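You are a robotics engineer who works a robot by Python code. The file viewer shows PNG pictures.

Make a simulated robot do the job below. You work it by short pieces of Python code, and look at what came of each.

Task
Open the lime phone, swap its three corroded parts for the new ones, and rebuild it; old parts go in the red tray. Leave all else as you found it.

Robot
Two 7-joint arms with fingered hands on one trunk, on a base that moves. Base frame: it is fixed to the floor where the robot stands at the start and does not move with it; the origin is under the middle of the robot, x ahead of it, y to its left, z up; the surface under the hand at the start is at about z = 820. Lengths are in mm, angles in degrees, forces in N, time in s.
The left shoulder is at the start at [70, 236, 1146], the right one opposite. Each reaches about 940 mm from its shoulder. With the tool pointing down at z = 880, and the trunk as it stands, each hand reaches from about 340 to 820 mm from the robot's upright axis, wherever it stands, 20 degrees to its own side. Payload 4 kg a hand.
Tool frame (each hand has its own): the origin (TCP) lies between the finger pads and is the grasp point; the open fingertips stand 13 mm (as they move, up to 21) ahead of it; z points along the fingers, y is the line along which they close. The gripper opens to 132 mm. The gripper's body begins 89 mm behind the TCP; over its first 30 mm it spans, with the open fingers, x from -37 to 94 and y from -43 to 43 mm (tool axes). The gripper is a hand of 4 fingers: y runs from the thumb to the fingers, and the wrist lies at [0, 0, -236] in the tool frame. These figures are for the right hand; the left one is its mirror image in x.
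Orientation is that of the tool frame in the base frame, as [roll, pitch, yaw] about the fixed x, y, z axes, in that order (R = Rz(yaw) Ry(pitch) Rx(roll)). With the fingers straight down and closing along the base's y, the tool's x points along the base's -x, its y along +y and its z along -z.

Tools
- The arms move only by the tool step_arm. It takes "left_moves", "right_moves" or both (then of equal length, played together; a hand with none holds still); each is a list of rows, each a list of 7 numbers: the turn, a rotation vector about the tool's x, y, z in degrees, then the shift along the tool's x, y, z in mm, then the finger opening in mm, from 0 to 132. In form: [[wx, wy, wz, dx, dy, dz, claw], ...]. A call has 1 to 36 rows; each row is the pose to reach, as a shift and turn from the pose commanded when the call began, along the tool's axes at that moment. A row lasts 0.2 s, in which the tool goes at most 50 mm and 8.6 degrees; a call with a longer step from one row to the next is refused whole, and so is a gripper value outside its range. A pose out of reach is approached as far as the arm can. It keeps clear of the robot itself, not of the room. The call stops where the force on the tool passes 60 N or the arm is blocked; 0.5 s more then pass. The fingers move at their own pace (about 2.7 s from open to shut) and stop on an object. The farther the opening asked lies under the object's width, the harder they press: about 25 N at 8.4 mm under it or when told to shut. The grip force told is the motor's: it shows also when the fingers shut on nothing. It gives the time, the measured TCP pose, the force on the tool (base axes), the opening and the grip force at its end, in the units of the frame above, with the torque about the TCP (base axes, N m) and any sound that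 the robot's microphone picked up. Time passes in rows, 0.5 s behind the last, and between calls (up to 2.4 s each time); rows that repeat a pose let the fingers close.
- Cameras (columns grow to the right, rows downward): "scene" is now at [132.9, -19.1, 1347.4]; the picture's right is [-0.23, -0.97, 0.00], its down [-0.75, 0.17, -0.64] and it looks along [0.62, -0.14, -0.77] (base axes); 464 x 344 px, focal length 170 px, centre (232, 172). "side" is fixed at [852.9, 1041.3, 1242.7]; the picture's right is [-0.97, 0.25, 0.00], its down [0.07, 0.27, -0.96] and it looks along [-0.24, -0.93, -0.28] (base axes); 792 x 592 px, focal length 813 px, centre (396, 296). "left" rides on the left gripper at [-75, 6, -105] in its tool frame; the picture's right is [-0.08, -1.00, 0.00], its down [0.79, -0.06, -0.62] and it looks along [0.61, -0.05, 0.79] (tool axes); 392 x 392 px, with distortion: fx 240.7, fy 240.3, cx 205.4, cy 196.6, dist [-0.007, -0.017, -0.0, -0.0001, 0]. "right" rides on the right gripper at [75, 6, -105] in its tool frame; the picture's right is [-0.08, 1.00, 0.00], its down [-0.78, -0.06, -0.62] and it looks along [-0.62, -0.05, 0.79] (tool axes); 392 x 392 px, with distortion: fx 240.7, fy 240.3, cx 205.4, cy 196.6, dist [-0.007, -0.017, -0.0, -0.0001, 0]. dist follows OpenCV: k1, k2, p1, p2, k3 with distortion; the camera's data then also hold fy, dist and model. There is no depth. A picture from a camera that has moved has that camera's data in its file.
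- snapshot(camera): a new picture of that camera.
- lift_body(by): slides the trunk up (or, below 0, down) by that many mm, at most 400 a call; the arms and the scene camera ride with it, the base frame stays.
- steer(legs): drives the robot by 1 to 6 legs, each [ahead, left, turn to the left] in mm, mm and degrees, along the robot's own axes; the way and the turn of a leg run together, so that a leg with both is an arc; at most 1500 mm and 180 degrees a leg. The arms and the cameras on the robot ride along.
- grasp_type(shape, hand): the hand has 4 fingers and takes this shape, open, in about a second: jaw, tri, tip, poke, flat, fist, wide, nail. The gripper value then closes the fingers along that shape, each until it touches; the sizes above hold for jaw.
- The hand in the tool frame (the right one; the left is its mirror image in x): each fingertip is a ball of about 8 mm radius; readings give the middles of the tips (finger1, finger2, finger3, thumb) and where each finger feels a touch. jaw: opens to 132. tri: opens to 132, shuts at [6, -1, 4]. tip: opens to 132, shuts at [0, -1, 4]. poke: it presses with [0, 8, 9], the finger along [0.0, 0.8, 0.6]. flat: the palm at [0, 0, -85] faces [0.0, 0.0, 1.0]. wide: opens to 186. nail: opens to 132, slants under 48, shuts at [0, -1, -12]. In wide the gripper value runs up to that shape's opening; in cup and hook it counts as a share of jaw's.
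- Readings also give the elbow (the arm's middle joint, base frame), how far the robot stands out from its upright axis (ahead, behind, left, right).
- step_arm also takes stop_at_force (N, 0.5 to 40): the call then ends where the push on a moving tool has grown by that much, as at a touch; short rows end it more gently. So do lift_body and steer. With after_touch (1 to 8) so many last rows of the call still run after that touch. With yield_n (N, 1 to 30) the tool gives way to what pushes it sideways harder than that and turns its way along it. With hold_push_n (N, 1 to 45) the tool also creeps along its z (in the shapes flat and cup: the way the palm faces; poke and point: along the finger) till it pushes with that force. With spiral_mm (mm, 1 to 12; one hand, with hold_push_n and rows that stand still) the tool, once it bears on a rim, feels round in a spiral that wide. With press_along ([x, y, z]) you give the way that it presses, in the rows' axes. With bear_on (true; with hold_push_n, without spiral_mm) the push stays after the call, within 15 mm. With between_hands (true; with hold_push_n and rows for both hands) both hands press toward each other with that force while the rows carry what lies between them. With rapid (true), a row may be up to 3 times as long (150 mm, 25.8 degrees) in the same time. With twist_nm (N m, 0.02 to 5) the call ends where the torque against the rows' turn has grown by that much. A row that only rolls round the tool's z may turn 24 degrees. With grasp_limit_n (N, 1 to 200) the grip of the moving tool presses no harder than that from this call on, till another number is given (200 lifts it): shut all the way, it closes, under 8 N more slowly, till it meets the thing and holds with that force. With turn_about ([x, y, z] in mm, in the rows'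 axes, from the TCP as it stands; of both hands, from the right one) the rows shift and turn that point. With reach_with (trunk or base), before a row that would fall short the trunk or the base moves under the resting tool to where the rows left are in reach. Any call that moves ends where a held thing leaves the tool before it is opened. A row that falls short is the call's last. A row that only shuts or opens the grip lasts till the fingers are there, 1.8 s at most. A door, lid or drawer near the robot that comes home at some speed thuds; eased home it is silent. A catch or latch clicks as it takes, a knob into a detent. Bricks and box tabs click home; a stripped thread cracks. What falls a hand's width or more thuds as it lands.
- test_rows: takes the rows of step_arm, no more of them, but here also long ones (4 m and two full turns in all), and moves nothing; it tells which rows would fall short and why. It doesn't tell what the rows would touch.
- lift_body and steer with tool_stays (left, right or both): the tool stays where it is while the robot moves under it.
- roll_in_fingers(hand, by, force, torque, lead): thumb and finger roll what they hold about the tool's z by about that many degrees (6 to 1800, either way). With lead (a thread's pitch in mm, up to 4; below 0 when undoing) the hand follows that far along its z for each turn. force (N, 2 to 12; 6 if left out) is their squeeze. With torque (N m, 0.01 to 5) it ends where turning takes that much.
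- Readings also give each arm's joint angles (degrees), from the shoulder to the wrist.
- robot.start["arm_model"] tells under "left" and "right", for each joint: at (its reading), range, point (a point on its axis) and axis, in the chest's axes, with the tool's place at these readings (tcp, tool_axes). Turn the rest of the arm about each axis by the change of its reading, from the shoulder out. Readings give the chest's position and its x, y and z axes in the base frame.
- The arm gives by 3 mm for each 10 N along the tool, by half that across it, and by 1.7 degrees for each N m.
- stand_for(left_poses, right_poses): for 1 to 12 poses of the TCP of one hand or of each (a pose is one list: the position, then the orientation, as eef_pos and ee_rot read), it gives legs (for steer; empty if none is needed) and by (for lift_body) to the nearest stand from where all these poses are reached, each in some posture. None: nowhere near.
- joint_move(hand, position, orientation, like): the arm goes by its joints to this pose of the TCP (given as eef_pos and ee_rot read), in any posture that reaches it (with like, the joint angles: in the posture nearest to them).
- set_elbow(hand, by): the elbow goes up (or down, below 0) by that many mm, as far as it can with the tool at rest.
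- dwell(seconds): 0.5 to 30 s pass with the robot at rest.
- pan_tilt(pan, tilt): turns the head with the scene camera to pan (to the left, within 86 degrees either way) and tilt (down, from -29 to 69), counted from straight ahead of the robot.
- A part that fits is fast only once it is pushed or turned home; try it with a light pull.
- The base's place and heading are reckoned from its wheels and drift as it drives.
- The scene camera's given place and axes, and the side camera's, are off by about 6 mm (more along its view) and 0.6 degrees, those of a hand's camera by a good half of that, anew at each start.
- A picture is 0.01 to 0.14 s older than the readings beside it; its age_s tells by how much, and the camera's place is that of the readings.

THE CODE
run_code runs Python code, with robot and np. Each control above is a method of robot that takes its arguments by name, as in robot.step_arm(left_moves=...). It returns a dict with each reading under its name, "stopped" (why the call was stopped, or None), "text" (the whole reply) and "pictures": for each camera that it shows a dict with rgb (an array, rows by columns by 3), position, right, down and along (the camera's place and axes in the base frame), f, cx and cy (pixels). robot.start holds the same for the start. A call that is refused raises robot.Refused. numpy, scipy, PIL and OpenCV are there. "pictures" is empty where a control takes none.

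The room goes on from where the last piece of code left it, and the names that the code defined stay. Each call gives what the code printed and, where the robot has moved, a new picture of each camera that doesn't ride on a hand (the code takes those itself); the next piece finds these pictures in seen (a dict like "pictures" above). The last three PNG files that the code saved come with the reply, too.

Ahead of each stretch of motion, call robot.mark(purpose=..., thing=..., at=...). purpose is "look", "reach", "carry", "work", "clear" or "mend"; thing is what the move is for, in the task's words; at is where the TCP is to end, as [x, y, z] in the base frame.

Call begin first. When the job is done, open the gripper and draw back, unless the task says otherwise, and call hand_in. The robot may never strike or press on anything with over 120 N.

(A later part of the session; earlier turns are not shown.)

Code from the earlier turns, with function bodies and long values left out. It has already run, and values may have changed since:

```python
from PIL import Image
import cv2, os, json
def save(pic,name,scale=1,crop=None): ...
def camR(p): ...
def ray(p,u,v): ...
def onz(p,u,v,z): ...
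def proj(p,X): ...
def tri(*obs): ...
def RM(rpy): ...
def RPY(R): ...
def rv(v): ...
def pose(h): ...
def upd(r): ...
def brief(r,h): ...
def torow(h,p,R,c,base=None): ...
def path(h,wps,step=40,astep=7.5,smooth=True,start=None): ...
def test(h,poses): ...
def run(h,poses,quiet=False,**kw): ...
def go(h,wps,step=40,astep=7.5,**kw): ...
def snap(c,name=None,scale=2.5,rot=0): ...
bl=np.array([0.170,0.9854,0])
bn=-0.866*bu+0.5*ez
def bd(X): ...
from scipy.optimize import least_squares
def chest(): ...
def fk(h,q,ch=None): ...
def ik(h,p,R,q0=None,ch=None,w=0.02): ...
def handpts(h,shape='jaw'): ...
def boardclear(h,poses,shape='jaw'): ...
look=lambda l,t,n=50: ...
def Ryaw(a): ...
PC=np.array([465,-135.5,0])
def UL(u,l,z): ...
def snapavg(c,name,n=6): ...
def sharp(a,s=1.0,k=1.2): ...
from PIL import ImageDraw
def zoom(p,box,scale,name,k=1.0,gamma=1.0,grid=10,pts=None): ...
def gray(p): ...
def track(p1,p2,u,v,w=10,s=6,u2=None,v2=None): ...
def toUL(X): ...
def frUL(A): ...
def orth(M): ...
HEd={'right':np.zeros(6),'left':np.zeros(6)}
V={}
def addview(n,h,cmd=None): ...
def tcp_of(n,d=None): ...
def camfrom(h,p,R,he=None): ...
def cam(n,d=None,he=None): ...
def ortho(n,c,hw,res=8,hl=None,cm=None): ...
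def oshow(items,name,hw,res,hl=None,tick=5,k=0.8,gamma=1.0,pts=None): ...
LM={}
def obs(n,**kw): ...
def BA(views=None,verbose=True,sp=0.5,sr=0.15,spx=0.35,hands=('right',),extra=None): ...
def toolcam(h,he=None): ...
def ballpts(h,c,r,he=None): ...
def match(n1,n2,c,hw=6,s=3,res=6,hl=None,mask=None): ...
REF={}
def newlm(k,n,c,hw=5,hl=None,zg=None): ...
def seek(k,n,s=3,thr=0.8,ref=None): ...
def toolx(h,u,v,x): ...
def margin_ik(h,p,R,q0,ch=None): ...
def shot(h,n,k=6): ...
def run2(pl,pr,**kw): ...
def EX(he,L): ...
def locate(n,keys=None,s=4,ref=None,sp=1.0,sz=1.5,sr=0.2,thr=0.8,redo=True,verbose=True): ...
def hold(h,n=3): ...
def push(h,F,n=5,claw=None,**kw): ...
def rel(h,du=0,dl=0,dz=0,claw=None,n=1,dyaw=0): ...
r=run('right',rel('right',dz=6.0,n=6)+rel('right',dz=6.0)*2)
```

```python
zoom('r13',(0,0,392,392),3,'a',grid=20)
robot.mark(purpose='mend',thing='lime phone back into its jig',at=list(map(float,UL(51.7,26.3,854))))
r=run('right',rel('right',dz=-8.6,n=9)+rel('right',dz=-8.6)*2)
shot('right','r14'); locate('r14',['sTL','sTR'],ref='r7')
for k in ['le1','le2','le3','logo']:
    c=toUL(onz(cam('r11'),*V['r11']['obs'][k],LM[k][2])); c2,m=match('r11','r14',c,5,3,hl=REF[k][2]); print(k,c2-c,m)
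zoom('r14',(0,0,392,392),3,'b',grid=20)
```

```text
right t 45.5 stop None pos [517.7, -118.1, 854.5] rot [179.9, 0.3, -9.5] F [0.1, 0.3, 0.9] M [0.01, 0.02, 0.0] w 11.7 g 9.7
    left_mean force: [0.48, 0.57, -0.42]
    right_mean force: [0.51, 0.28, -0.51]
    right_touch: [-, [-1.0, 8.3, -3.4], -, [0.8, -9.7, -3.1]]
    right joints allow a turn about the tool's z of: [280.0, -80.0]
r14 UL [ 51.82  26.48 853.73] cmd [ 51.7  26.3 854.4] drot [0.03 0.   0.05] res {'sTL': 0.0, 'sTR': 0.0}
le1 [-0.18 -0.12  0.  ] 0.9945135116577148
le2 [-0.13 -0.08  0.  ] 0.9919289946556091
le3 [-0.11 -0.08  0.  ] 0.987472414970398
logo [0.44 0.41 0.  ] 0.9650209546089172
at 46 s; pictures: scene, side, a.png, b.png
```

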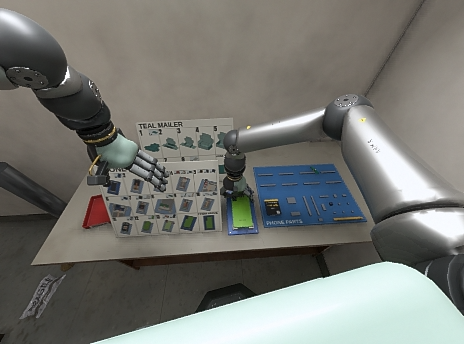

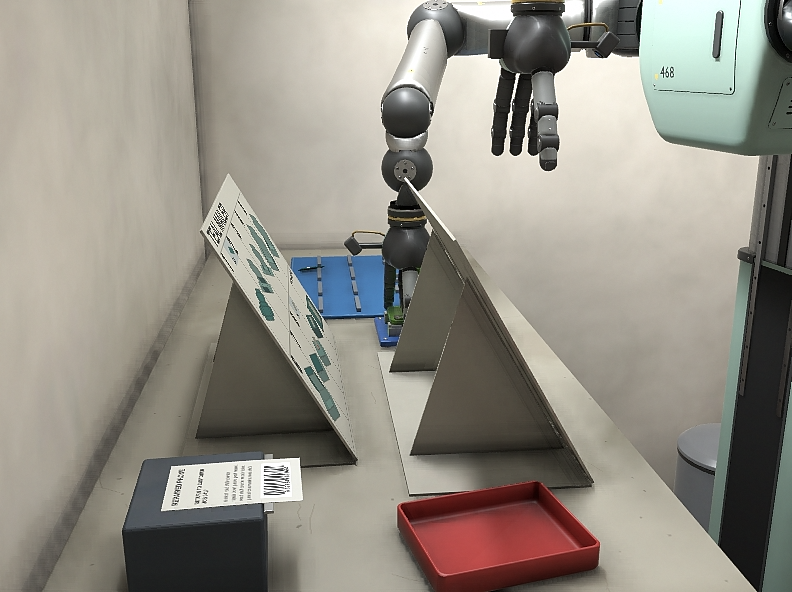

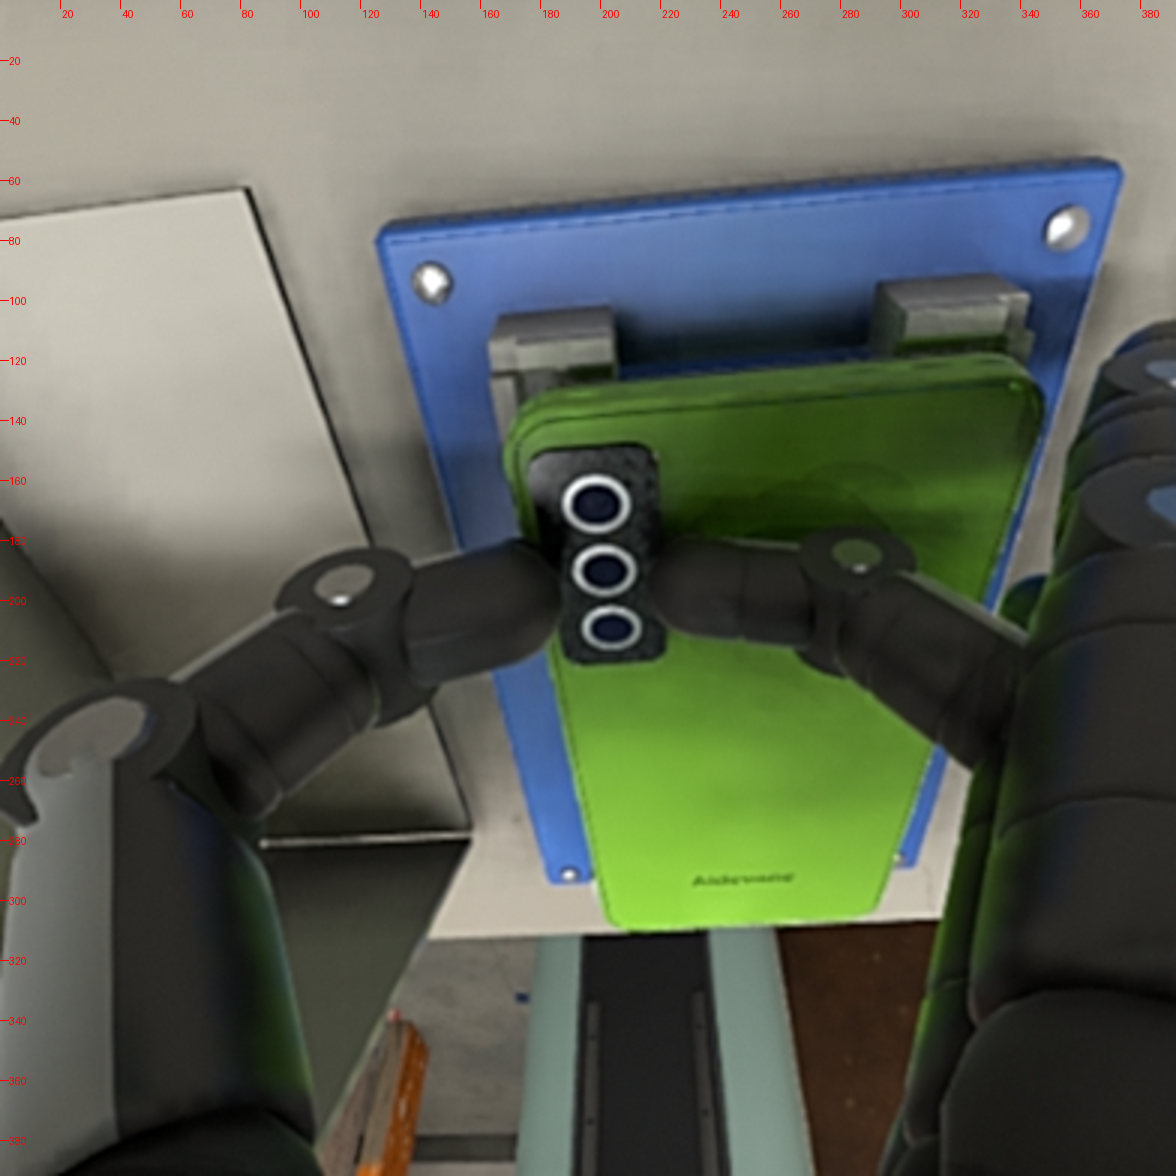

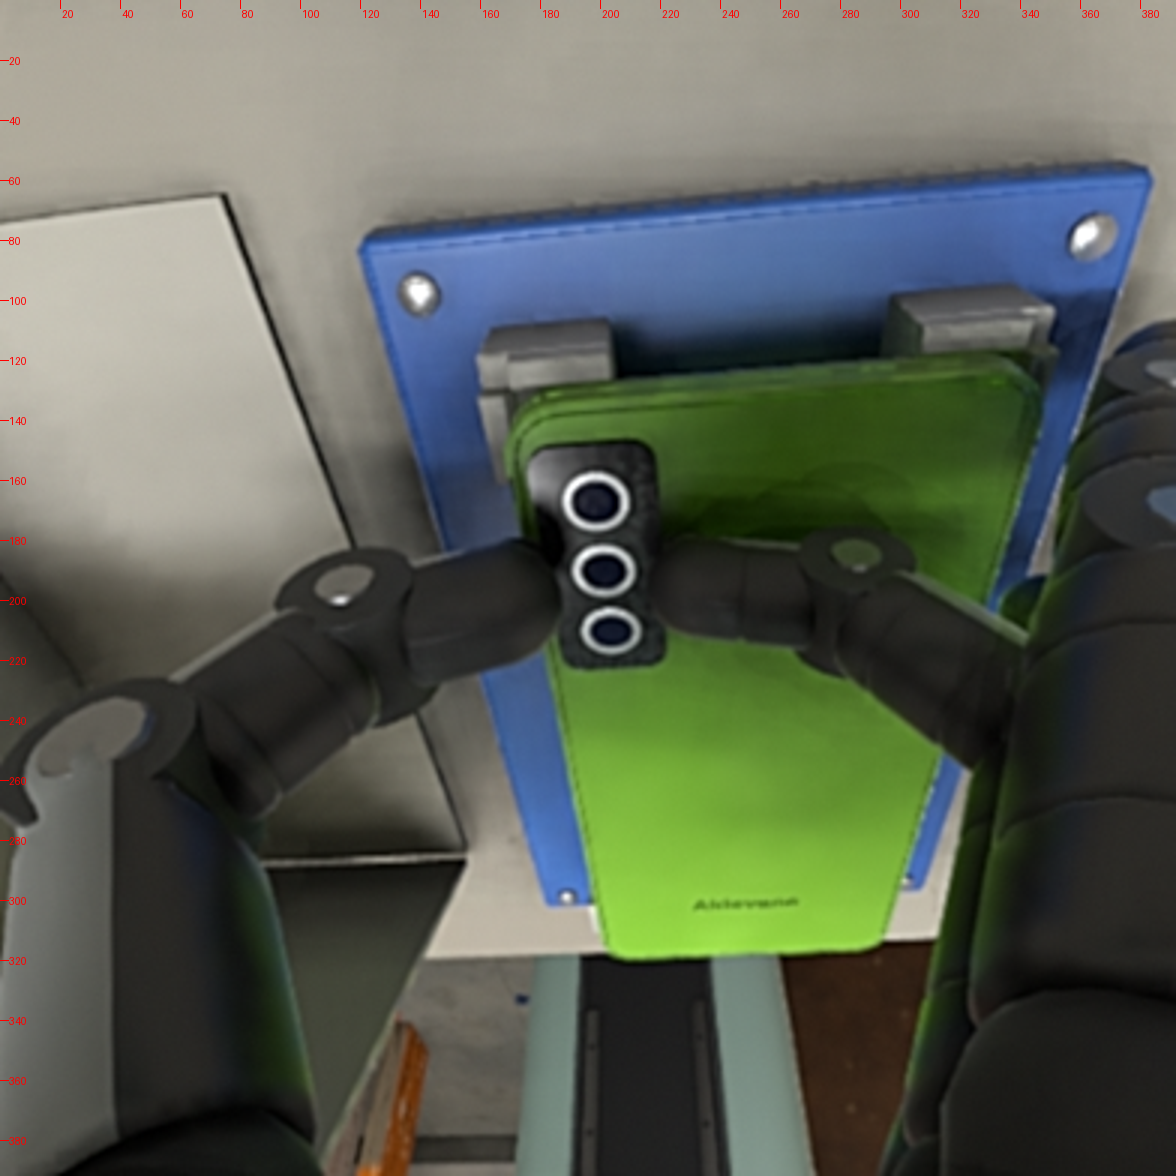

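```python
def Rtilt(a,th): return rv(-th*bl)@Ryaw(a)
for th in (30,40,50):
    for u in (-40,-10):
        q,m=margin_ik('left',UL(u,0,853),Rtilt(180.3,th),[100,0,-105,100,-65,-20,100]); print(th,u,q.round(),m.round())
RH=Rtilt(180.3,35)
pl=path('left',[(UL(-90,130,1020),Rtilt(180,20),110),(UL(-100,15,935),RH,100),(UL(-85,0,900),RH,96)],step=40)
print(test('left',pl)); print(boardclear('left',pl,'tip'))
```

```text
30 -40 [  83.  -14. -116.   96.  -73.  -39.  104.] 9.0
30 -10 [  81.  -12. -114.   92.  -71.  -39.   96.] 11.0
40 -40 [  81.  -19. -121.   97.  -78.  -50.  114.] 4.0
40 -10 [  78.  -14. -117.   93.  -75.  -52.  103.] 9.0
50 -40 [  79.  -25. -128.   95.  -86.  -58.  128.] -2.0
50 -10 [  73.  -17. -120.   92.  -82.  -66.  111.] 2.0
every row is in reach
left fingertips at the last pose, as now bent (base frame): [[353.0, -191.0, 884.0], [372.0, -194.0, 898.0], [390.0, -197.0, 911.0], [396.0, -46.0, 898.0]]
[99, 93, 87, 81, 75, 69, 61, 54, 55, 35, 21]
at 46 s; pictures: scene, side
```

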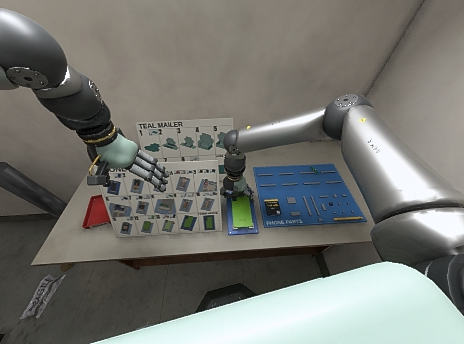

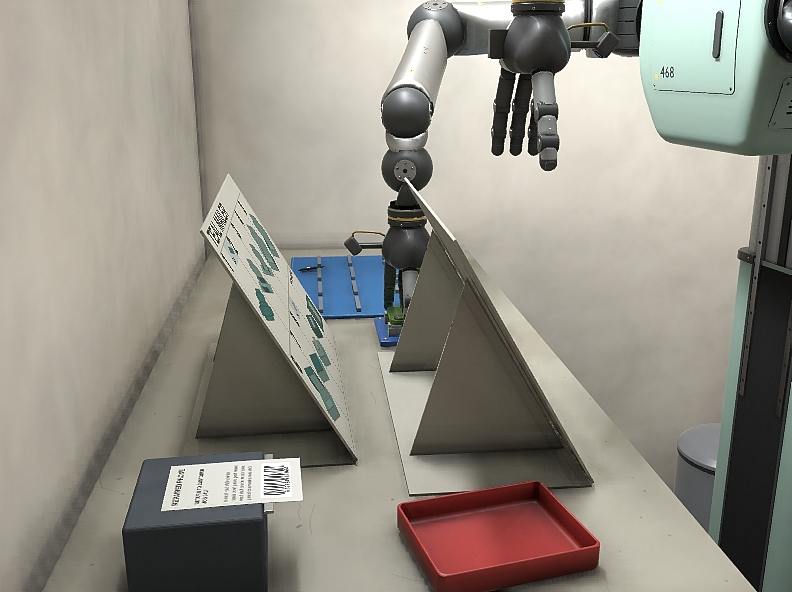

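```python
robot.mark(purpose='reach',thing='phone frame, to hold it down',at=list(map(float,UL(-30,0,853))))
r=upd(robot.grasp_type(shape='tip',hand='left'))
r=run('left',pl); print(r['left_fingertips'],r['left_joint angles']); brief(r,'right')
shot('left','l3'); zoom('l3',(0,0,392,392),4,'a',grid=20,k=0)
shot('right','r15'); zoom('r15',(0,0,392,392),3,'b',grid=20)
```

```text
left t 49.8 stop None pos [380.6, -120.1, 901.8] rot [-180.0, -35.0, -9.6] F [-0.1, 0.8, -0.5] M [-0.03, 0.01, 0.0] w 92.7 g 0.2
    right_touch: [-, [-0.3, 8.5, -2.4], -, [-0.6, -10.6, -3.1]]
    left joints allow a turn about the tool's z of: [300.0, -40.0]
[[-23.8, 99.2, -9.3], [-0.1, 55.1, 4.9], [23.0, 99.4, -10.1], [0.1, -57.2, 2.8]] [93.1, -23.9, -118.9, 109.2, -82.0, -35.9, 129.3]
right t 49.8 stop None pos [519.1, -119.5, 853.8] rot [179.9, 0.3, -9.5] F [-0.7, -0.7, 0.1] M [-0.02, -0.02, 0.01] w 11.8 g 10.1
    right_touch: [-, [-0.3, 8.5, -2.4], -, [-0.6, -10.6, -3.1]]
    left joints allow a turn about the tool's z of: [300.0, -40.0]
at 50 s; pictures: scene, side, a.png, b.png
```

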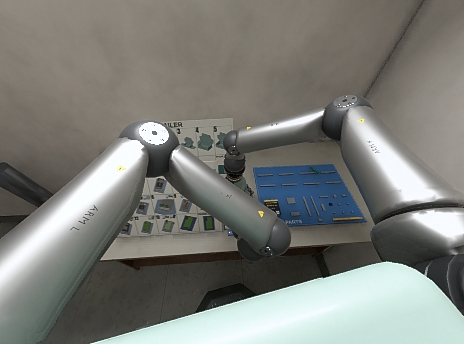

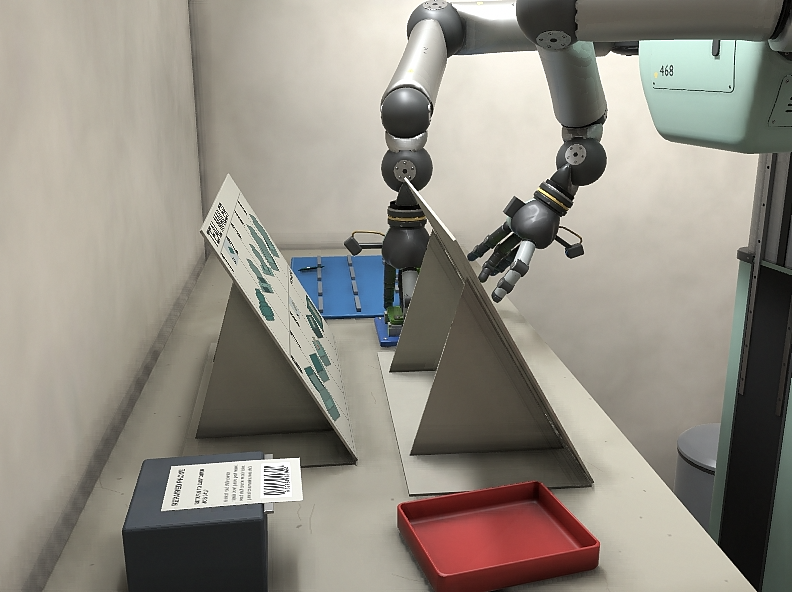

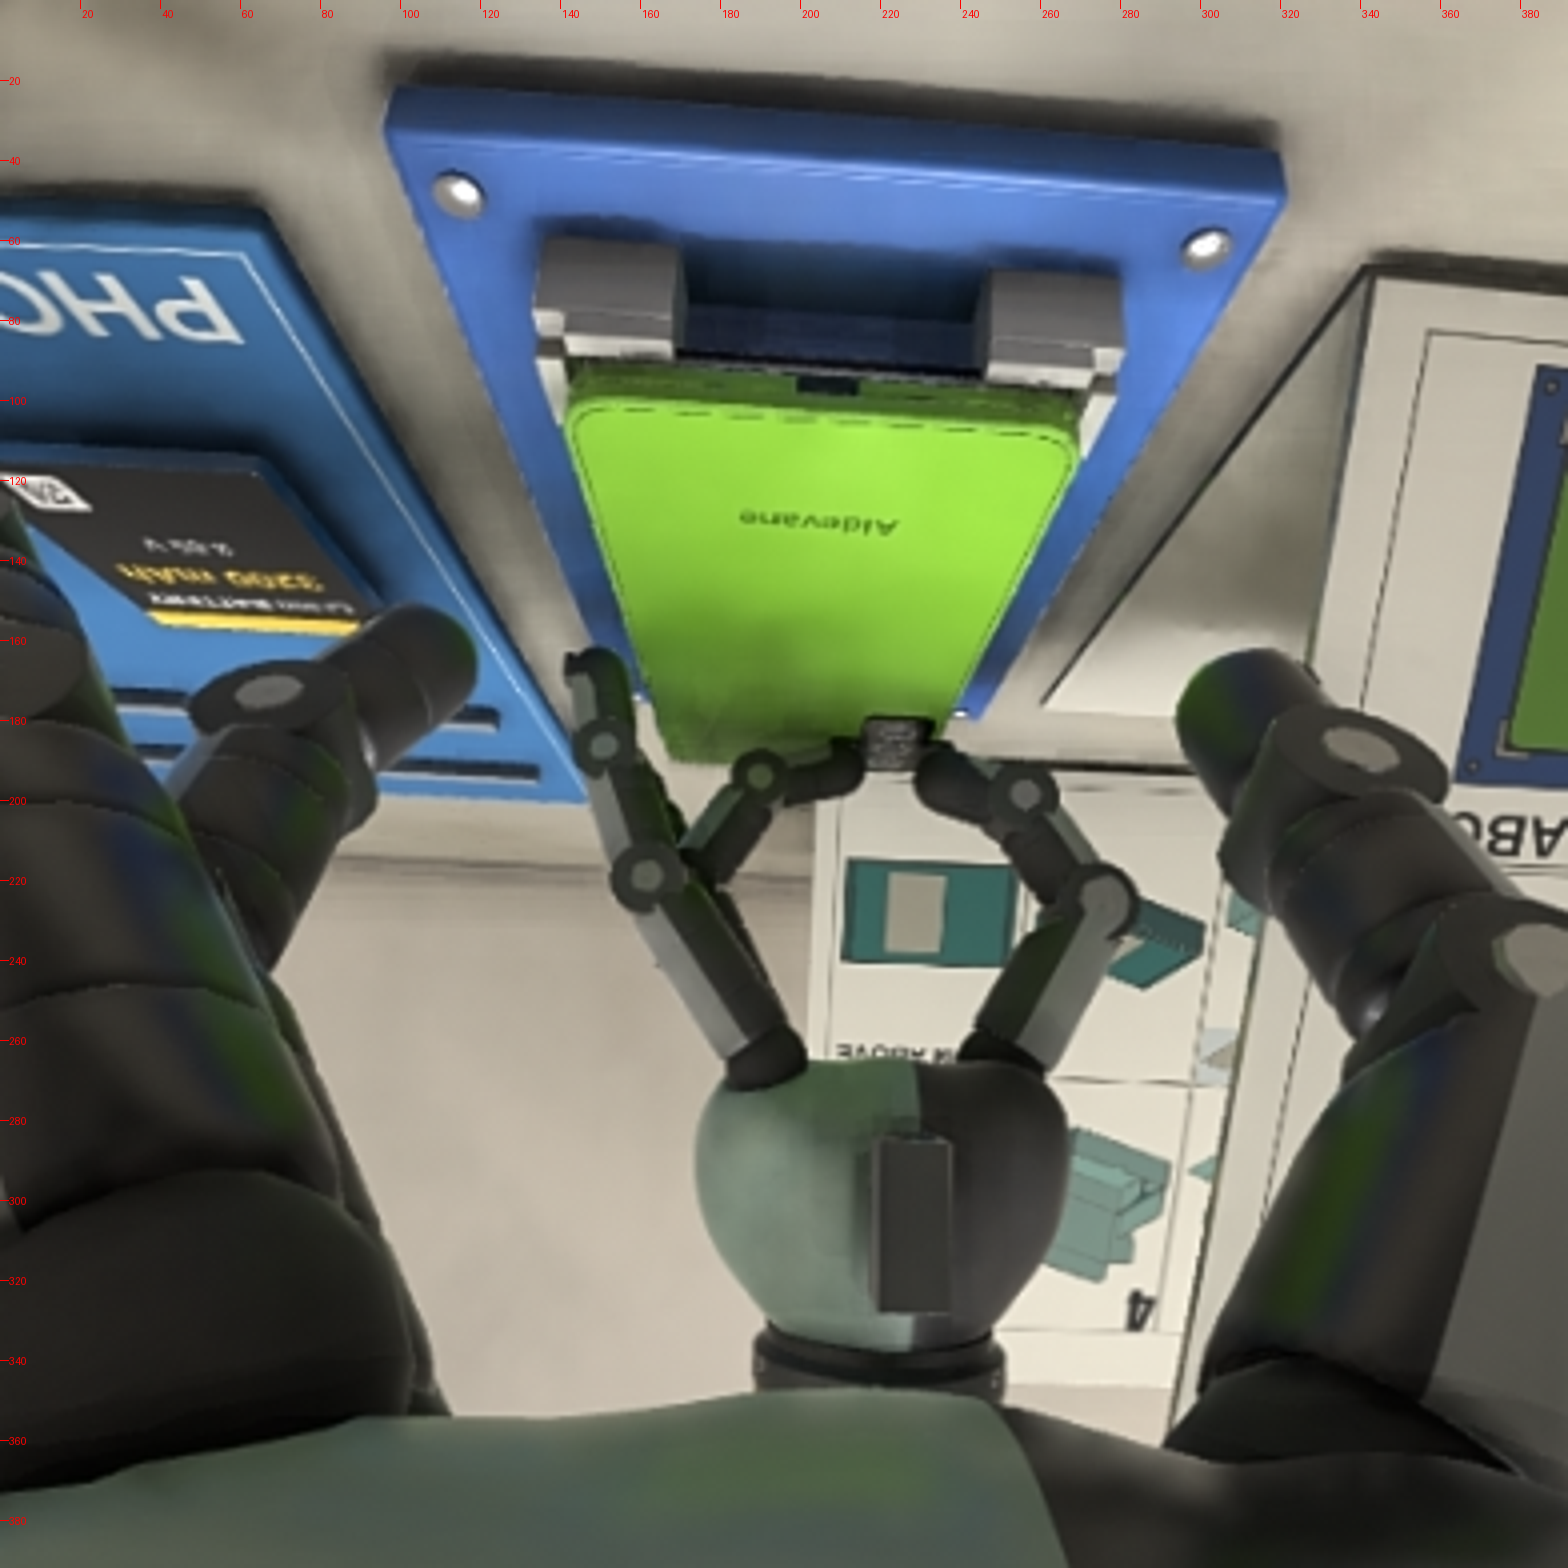

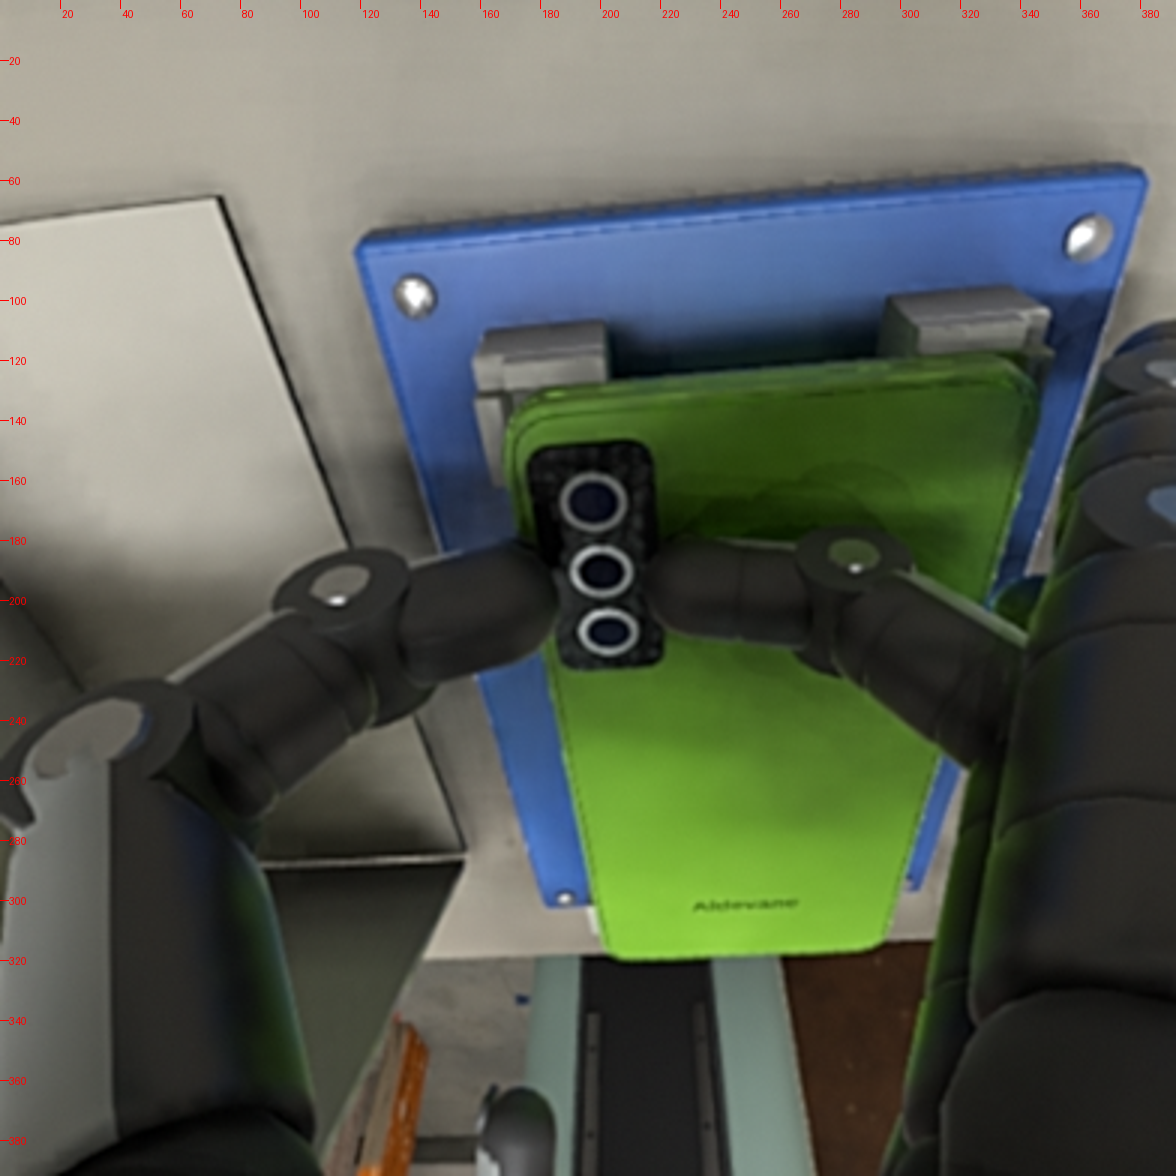

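```python
def zoomr(p,box,scale,name,**kw):
    zoom(p,box,scale,name,**kw); Image.open(name+'.png').rotate(180).save(name+'.png')
zoomr('l3',(125,70,290,140),10,'a',k=0.2,grid=0)
zoomr('l3',(130,150,290,230),10,'b',k=0.2,grid=0,gamma=0.7)
zoom('l3',(90,20,330,200),6,'c',k=0.2,pts=proj(cam('l3'),frUL(np.array([LM[k] for k in ['sBL','sBR','logo','sTL','sTR']]))))
```

```text
at 50 s; pictures: a.png, b.png, c.png
```

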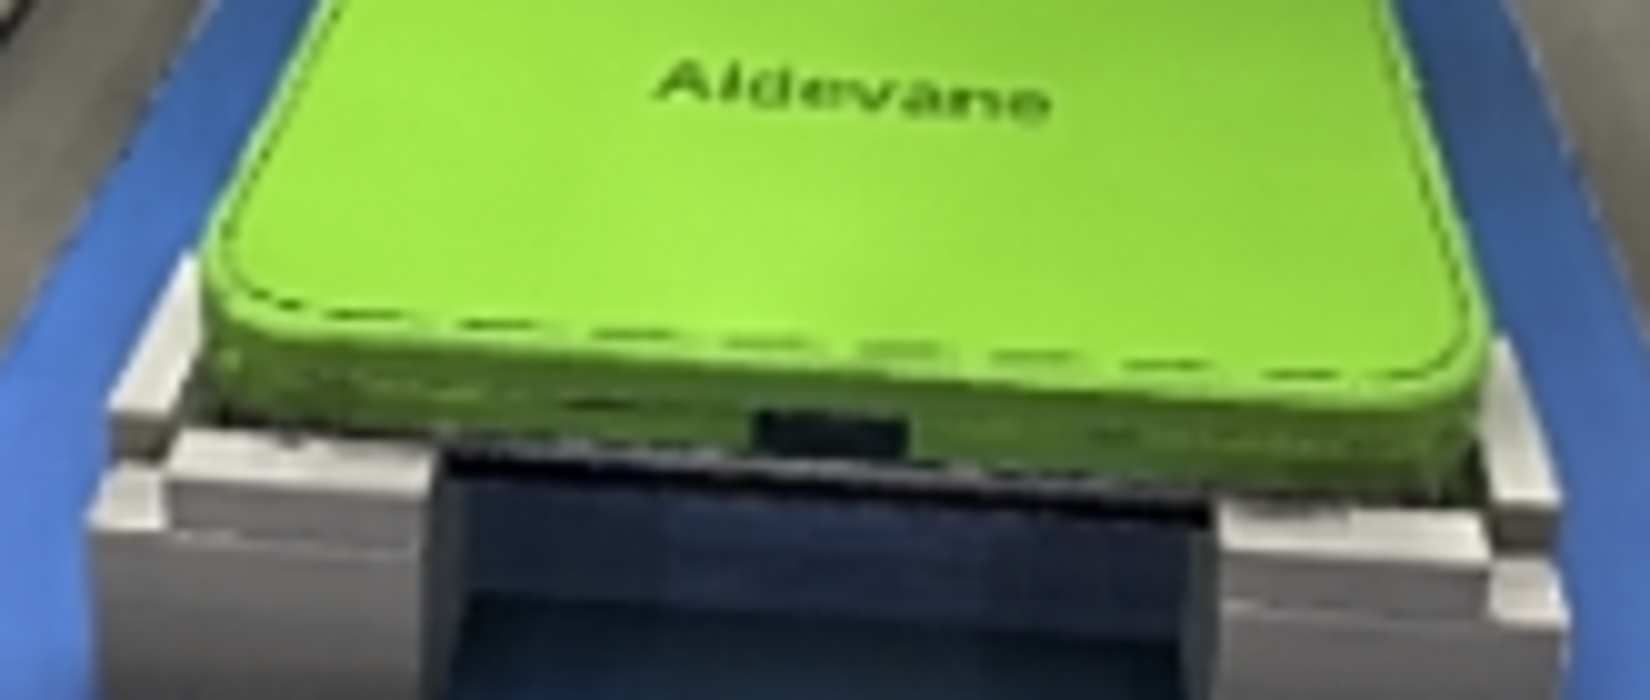

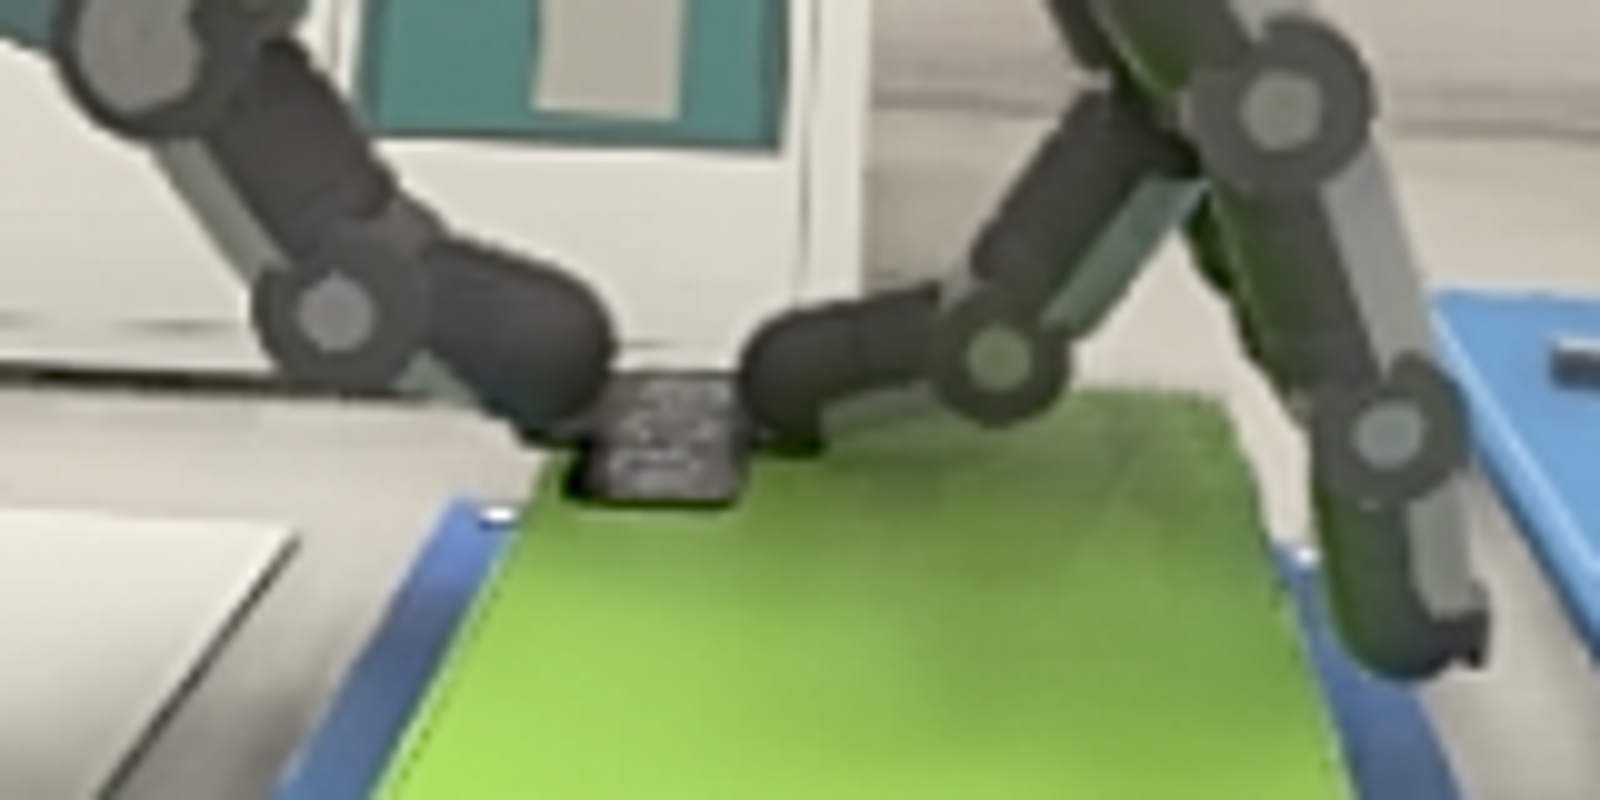

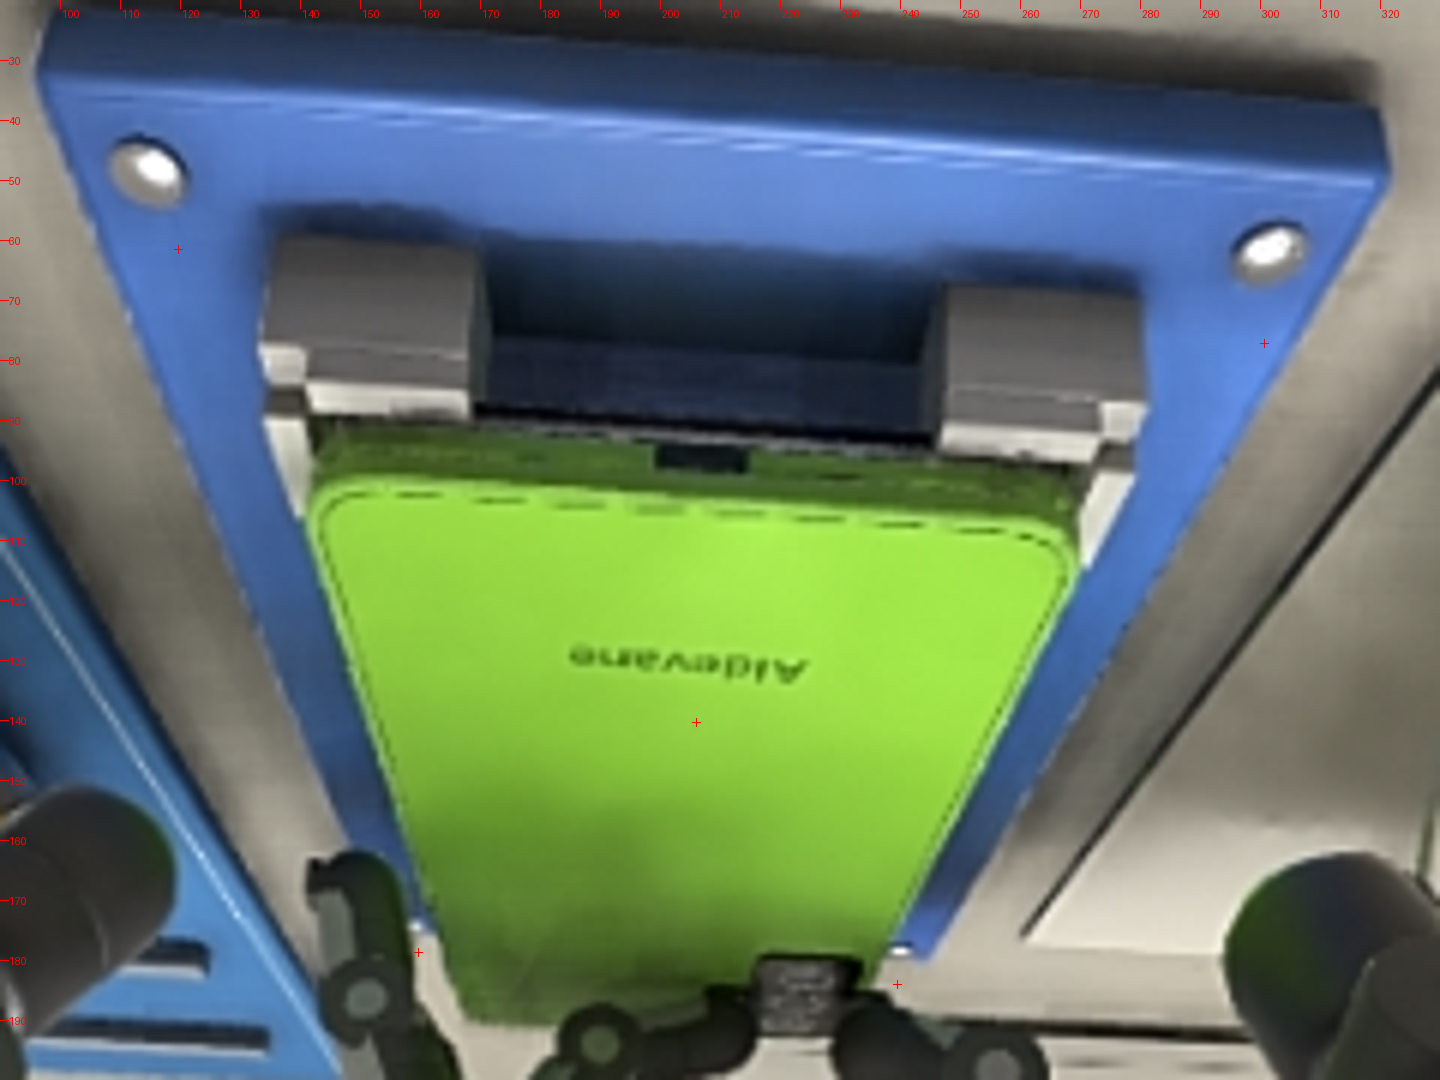

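```python
obs('l3',sBR=(114.7,48.4),sBL=(301.5,62.0),sTL=(240.3,178.0),sTR=(159.6,174.3),logo=(204.5,130.6))
LM['logo']=LM['logo']
def EX(he,L):
    out=[]
    if 'right' in he:
        e=(proj(toolcam('right',he['right']),[0,0,-12.3])[0]-[201.0,198.4])/[0.5,1.0]; out+=list(e)+[(he['right'][2]-8)/1.5]
    return np.array(out+[0])
def fitHE(h,views,sp=0.7,sr=0.2,extra=None):
    def f(x):
        out=[x[:3]/5,x[3:6]/0.35]
        for i,n in enumerate(views):
            d=x[6+6*i:12+6*i]; ks=[k for k in V[n]['obs'] if k in LM]
            out+=[d[:3]/sp,d[3:]/sr,(proj(cam(n,d,x[:6]),frUL(np.array([LM[k] for k in ks])))-np.array([V[n]['obs'][k] for k in ks])).ravel()/0.4]
        if extra: out.append(extra(x[:6]))
        return np.concatenate(out)
    s=least_squares(f,np.r_[HEd[h],np.concatenate([V[n]['d'] for n in views])],loss='soft_l1',f_scale=2); HEd[h]=s.x[:6]
    for i,n in enumerate(views):
        V[n]['d']=s.x[6+6*i:12+6*i]; ks=[k for k in V[n]['obs'] if k in LM]
        e=proj(cam(n),frUL(np.array([LM[k] for k in ks])))-np.array([V[n]['obs'][k] for k in ks]); print(n,V[n]['d'],dict(zip(ks,np.hypot(*e.T).round(1).tolist())))
    print(h,HEd[h])
fitHE('left',['l3'])
print([(k,seek(k,'l3',s=3,thr=0.7)) for k in ['PH','logo']])
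fitHE('left',['l3'])
def planeview(n,o,a,b,na,nb,res,name,k=0):
    """picture of the plane o+s*a (to the right)+t*b (up), UL coordinates"""
    s=np.arange(-na*res,na*res+1)/res; t=np.arange(nb*res,-nb*res-1,-1)/res; Sg,Tg=np.meshgrid(s,t)
    G=np.array(o)+Sg[...,None]*np.array(a)+Tg[...,None]*np.array(b); q=proj(cam(n),frUL(G.reshape(-1,3))).reshape(*Sg.shape,2).astype(np.float32)-0.5
    im=cv2.remap(V[n]['rgb'],q[...,0],q[...,1],cv2.INTER_CUBIC); im=sharp(im,res*0.6,k) if k else np.clip(im,0,255)
    im=Image.fromarray((255*(im/255)**0.75).astype(np.uint8)); d=ImageDraw.Draw(im)
    for z in range(-nb,nb+1,2): y=(nb-z)*res; d.line([(0,y),(10,y)],fill='red'); d.text((12,y-5),'%g'%(o[2]+z),fill='red'); d.line([(im.width//2-5,y),(im.width//2+5,y)],fill='red')
    im.save(name+'.png')
planeview('l3',(-85,0,850),(0,-1,0),(0,0,1),45,14,18,'a')
oshow([('l3',(-55,0,856.8)),('r3',(-55,0,856.8))],'b',40,8,48)
zoom('l3',(70,140,340,215),6,'c',k=0,pts=np.r_[ballpts('left',[0,55.1,4.9],8),ballpts('left',[0,-57.2,3.5],10)])
```

```text
l3 [ 0.09  0.02  0.06  0.1  -0.07 -0.12] {'sBR': 0.1, 'sBL': 0.2, 'sTL': 0.5, 'sTR': 0.4, 'logo': 0.4}
left [ 6.28 -1.83 -0.03  0.08  0.23  0.6 ]
[('PH', 0.92), ('logo', 0.87)]
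l3 [ 0.09  0.01  0.06  0.14 -0.09 -0.09] {'sBR': 0.3, 'sBL': 0.1, 'sTL': 0.4, 'sTR': 0.3, 'logo': 0.3, 'PH': 0.2}
left [ 6.24 -1.33  0.14  0.23  0.24  0.66]
at 50 s; pictures: a.png, b.png, c.png
```

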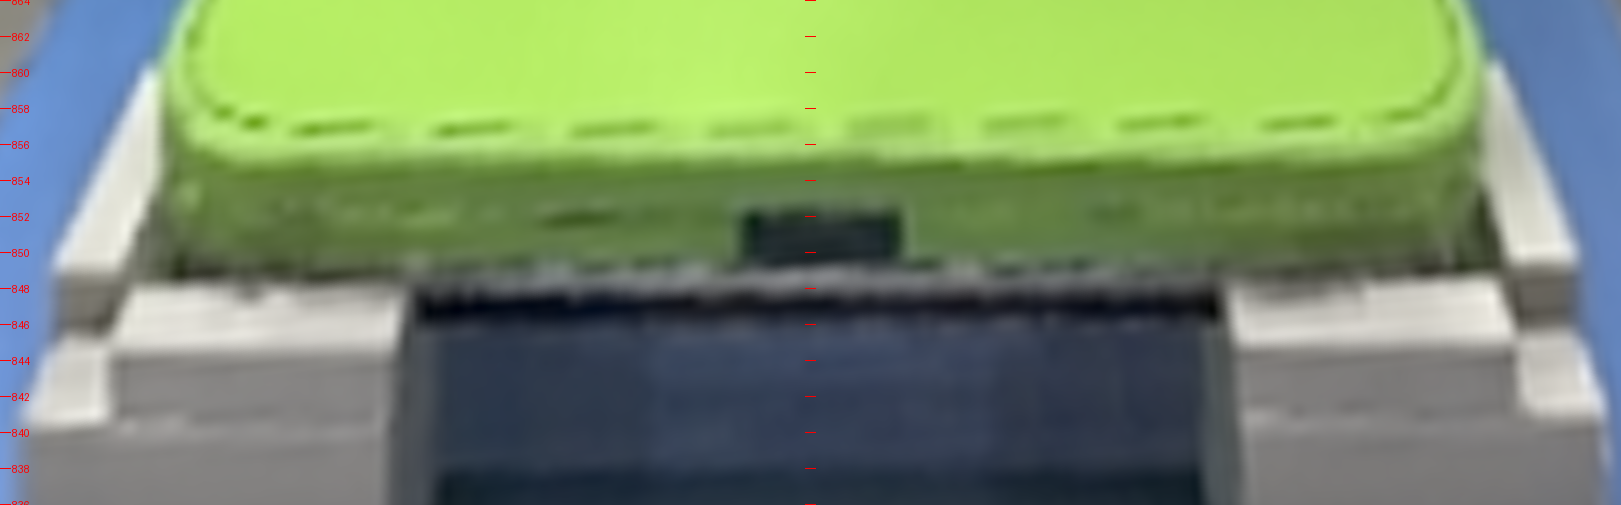

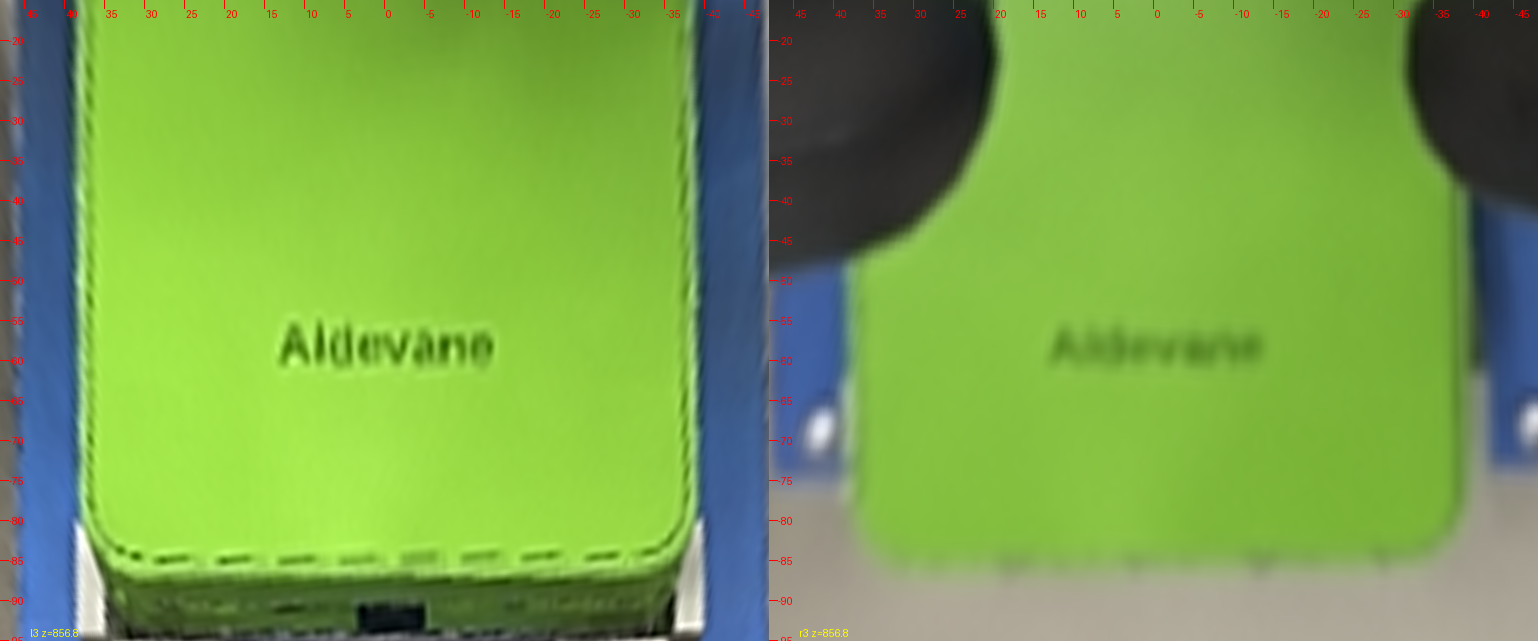

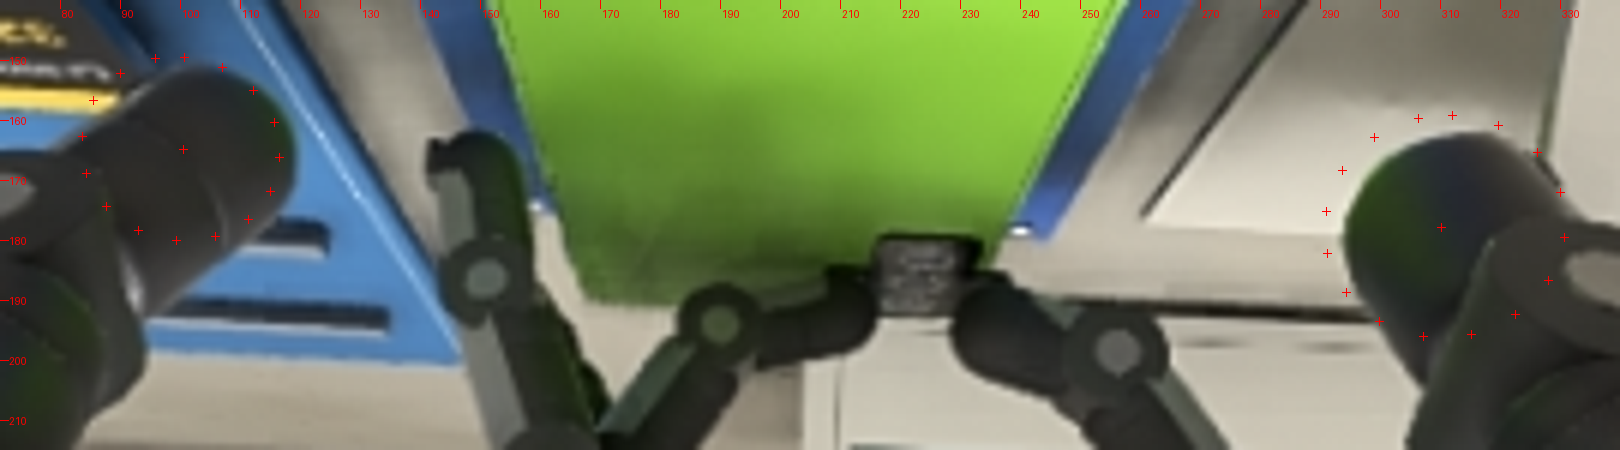

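```python
exl=lambda he: (proj(toolcam('left',he),[[0,55.1,4.9],[0,-57.2,3.5]])-[[103,166.5],[313,181]]).ravel()/0.8
fitHE('left',['l3'],sp=1.5,extra=exl)
dl_=toUL(tcp_of('l3')[0])-toUL(V['l3']['cmd'][0]); print(dl_)
ball=np.array([-22,0.0,851.3])
tz=toUL(PC+RH[:,2])
tg=ball-4.2*tz-dl_
pl=path('left',[(UL(tg[0]-12,tg[1],tg[2]+20),RH,92),(UL(*tg),RH,90)],step=20)
print(test('left',pl),boardclear('left',pl,'tip'),tg)
```

```text
l3 [ 0.45  1.4   1.19  0.25 -0.1  -0.13] {'sBR': 0.3, 'sBL': 0.2, 'sTL': 0.4, 'sTR': 0.3, 'logo': 0.2, 'PH': 0.3}
left [5.49 0.02 1.04 0.13 0.25 0.55]
[0.21 1.45 1.19]
every row is in reach
left fingertips at the last pose, as now bent (base frame): [[400.0, -226.0, 850.0], [434.0, -187.0, 851.0], [437.0, -233.0, 877.0], [452.0, -76.0, 853.0]] [11, -8, -27, -45, -54] [-24.62  -1.45 853.55]
at 50 s; pictures: scene, side
```

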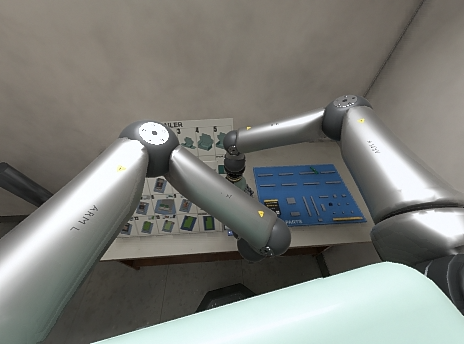

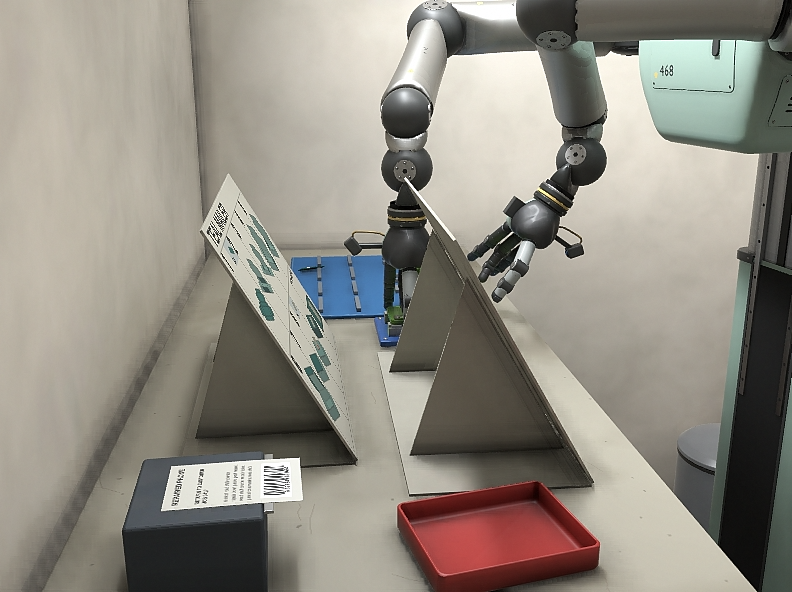

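```python
print('thumb distal',toolx('left',340,187,-11),'mid',toolx('left',385,238,-12),'finger distal',toolx('left',67,172,-9))
c=cam('l3'); print('board corner',toUL(onz(c,342,68,823.5)))
# board edge: intersect with the leaning plane through that corner
P0=onz(c,342,68,823.5)
for u,v in [(335,110),(329,150),(313,240),(299,320)]:
    o,d=ray(c,u,v); X=o+d*((P0-o)@bn)/(d@bn); print(toUL(X))
```

```text
thumb distal [-11.   -58.15 -17.63] mid [-12.   -59.82 -48.65] finger distal [ -9.    62.46 -14.89]
board corner [-87.04  82.89 823.5 ]
[-74.45  82.78 845.3 ]
[-61.7   83.3  867.39]
[-29.3   83.12 923.51]
[  5.17  83.51 983.2 ]
at 50 s; pictures: none, as the robot has not moved
```

```python
robot.mark(purpose='reach',thing='phone frame, to hold it down',at=list(map(float,UL(*tg))))
r=run('left',pl); print(r['left_fingertips'],r['left_joint angles'])
shot('left','l4'); V['l4']['d']=V['l3']['d'].copy()
zoom('l4',(0,0,392,392),4,'a',grid=20,k=0,pts=proj(cam('l4'),frUL(np.array([LM[k] for k in ['sBL','sBR','logo','sTL','sTR']]))))
shot('right','r16'); zoom('r16',(0,150,392,392),4,'b',grid=20)
```

```text
left t 51.3 stop None pos [441.1, -132.6, 854.2] rot [-180.0, -35.0, -9.6] F [-0.6, -0.1, 0.8] M [0.03, 0.01, 0.0] w 89.6 g 0.0
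    right_touch: [-, [0.2, 9.1, -3.0], -, [-0.5, -10.5, -2.9]]
    left joints allow a turn about the tool's z of: [280.0, -70.0]
[[-22.7, 100.4, -11.0], [-0.4, 51.9, 5.5], [23.7, 102.2, -11.1], [0.7, -55.0, 4.1]] [85.2, -17.6, -120.9, 96.0, -71.5, -41.5, 107.9]
at 51 s; pictures: scene, side, a.png, b.png
```

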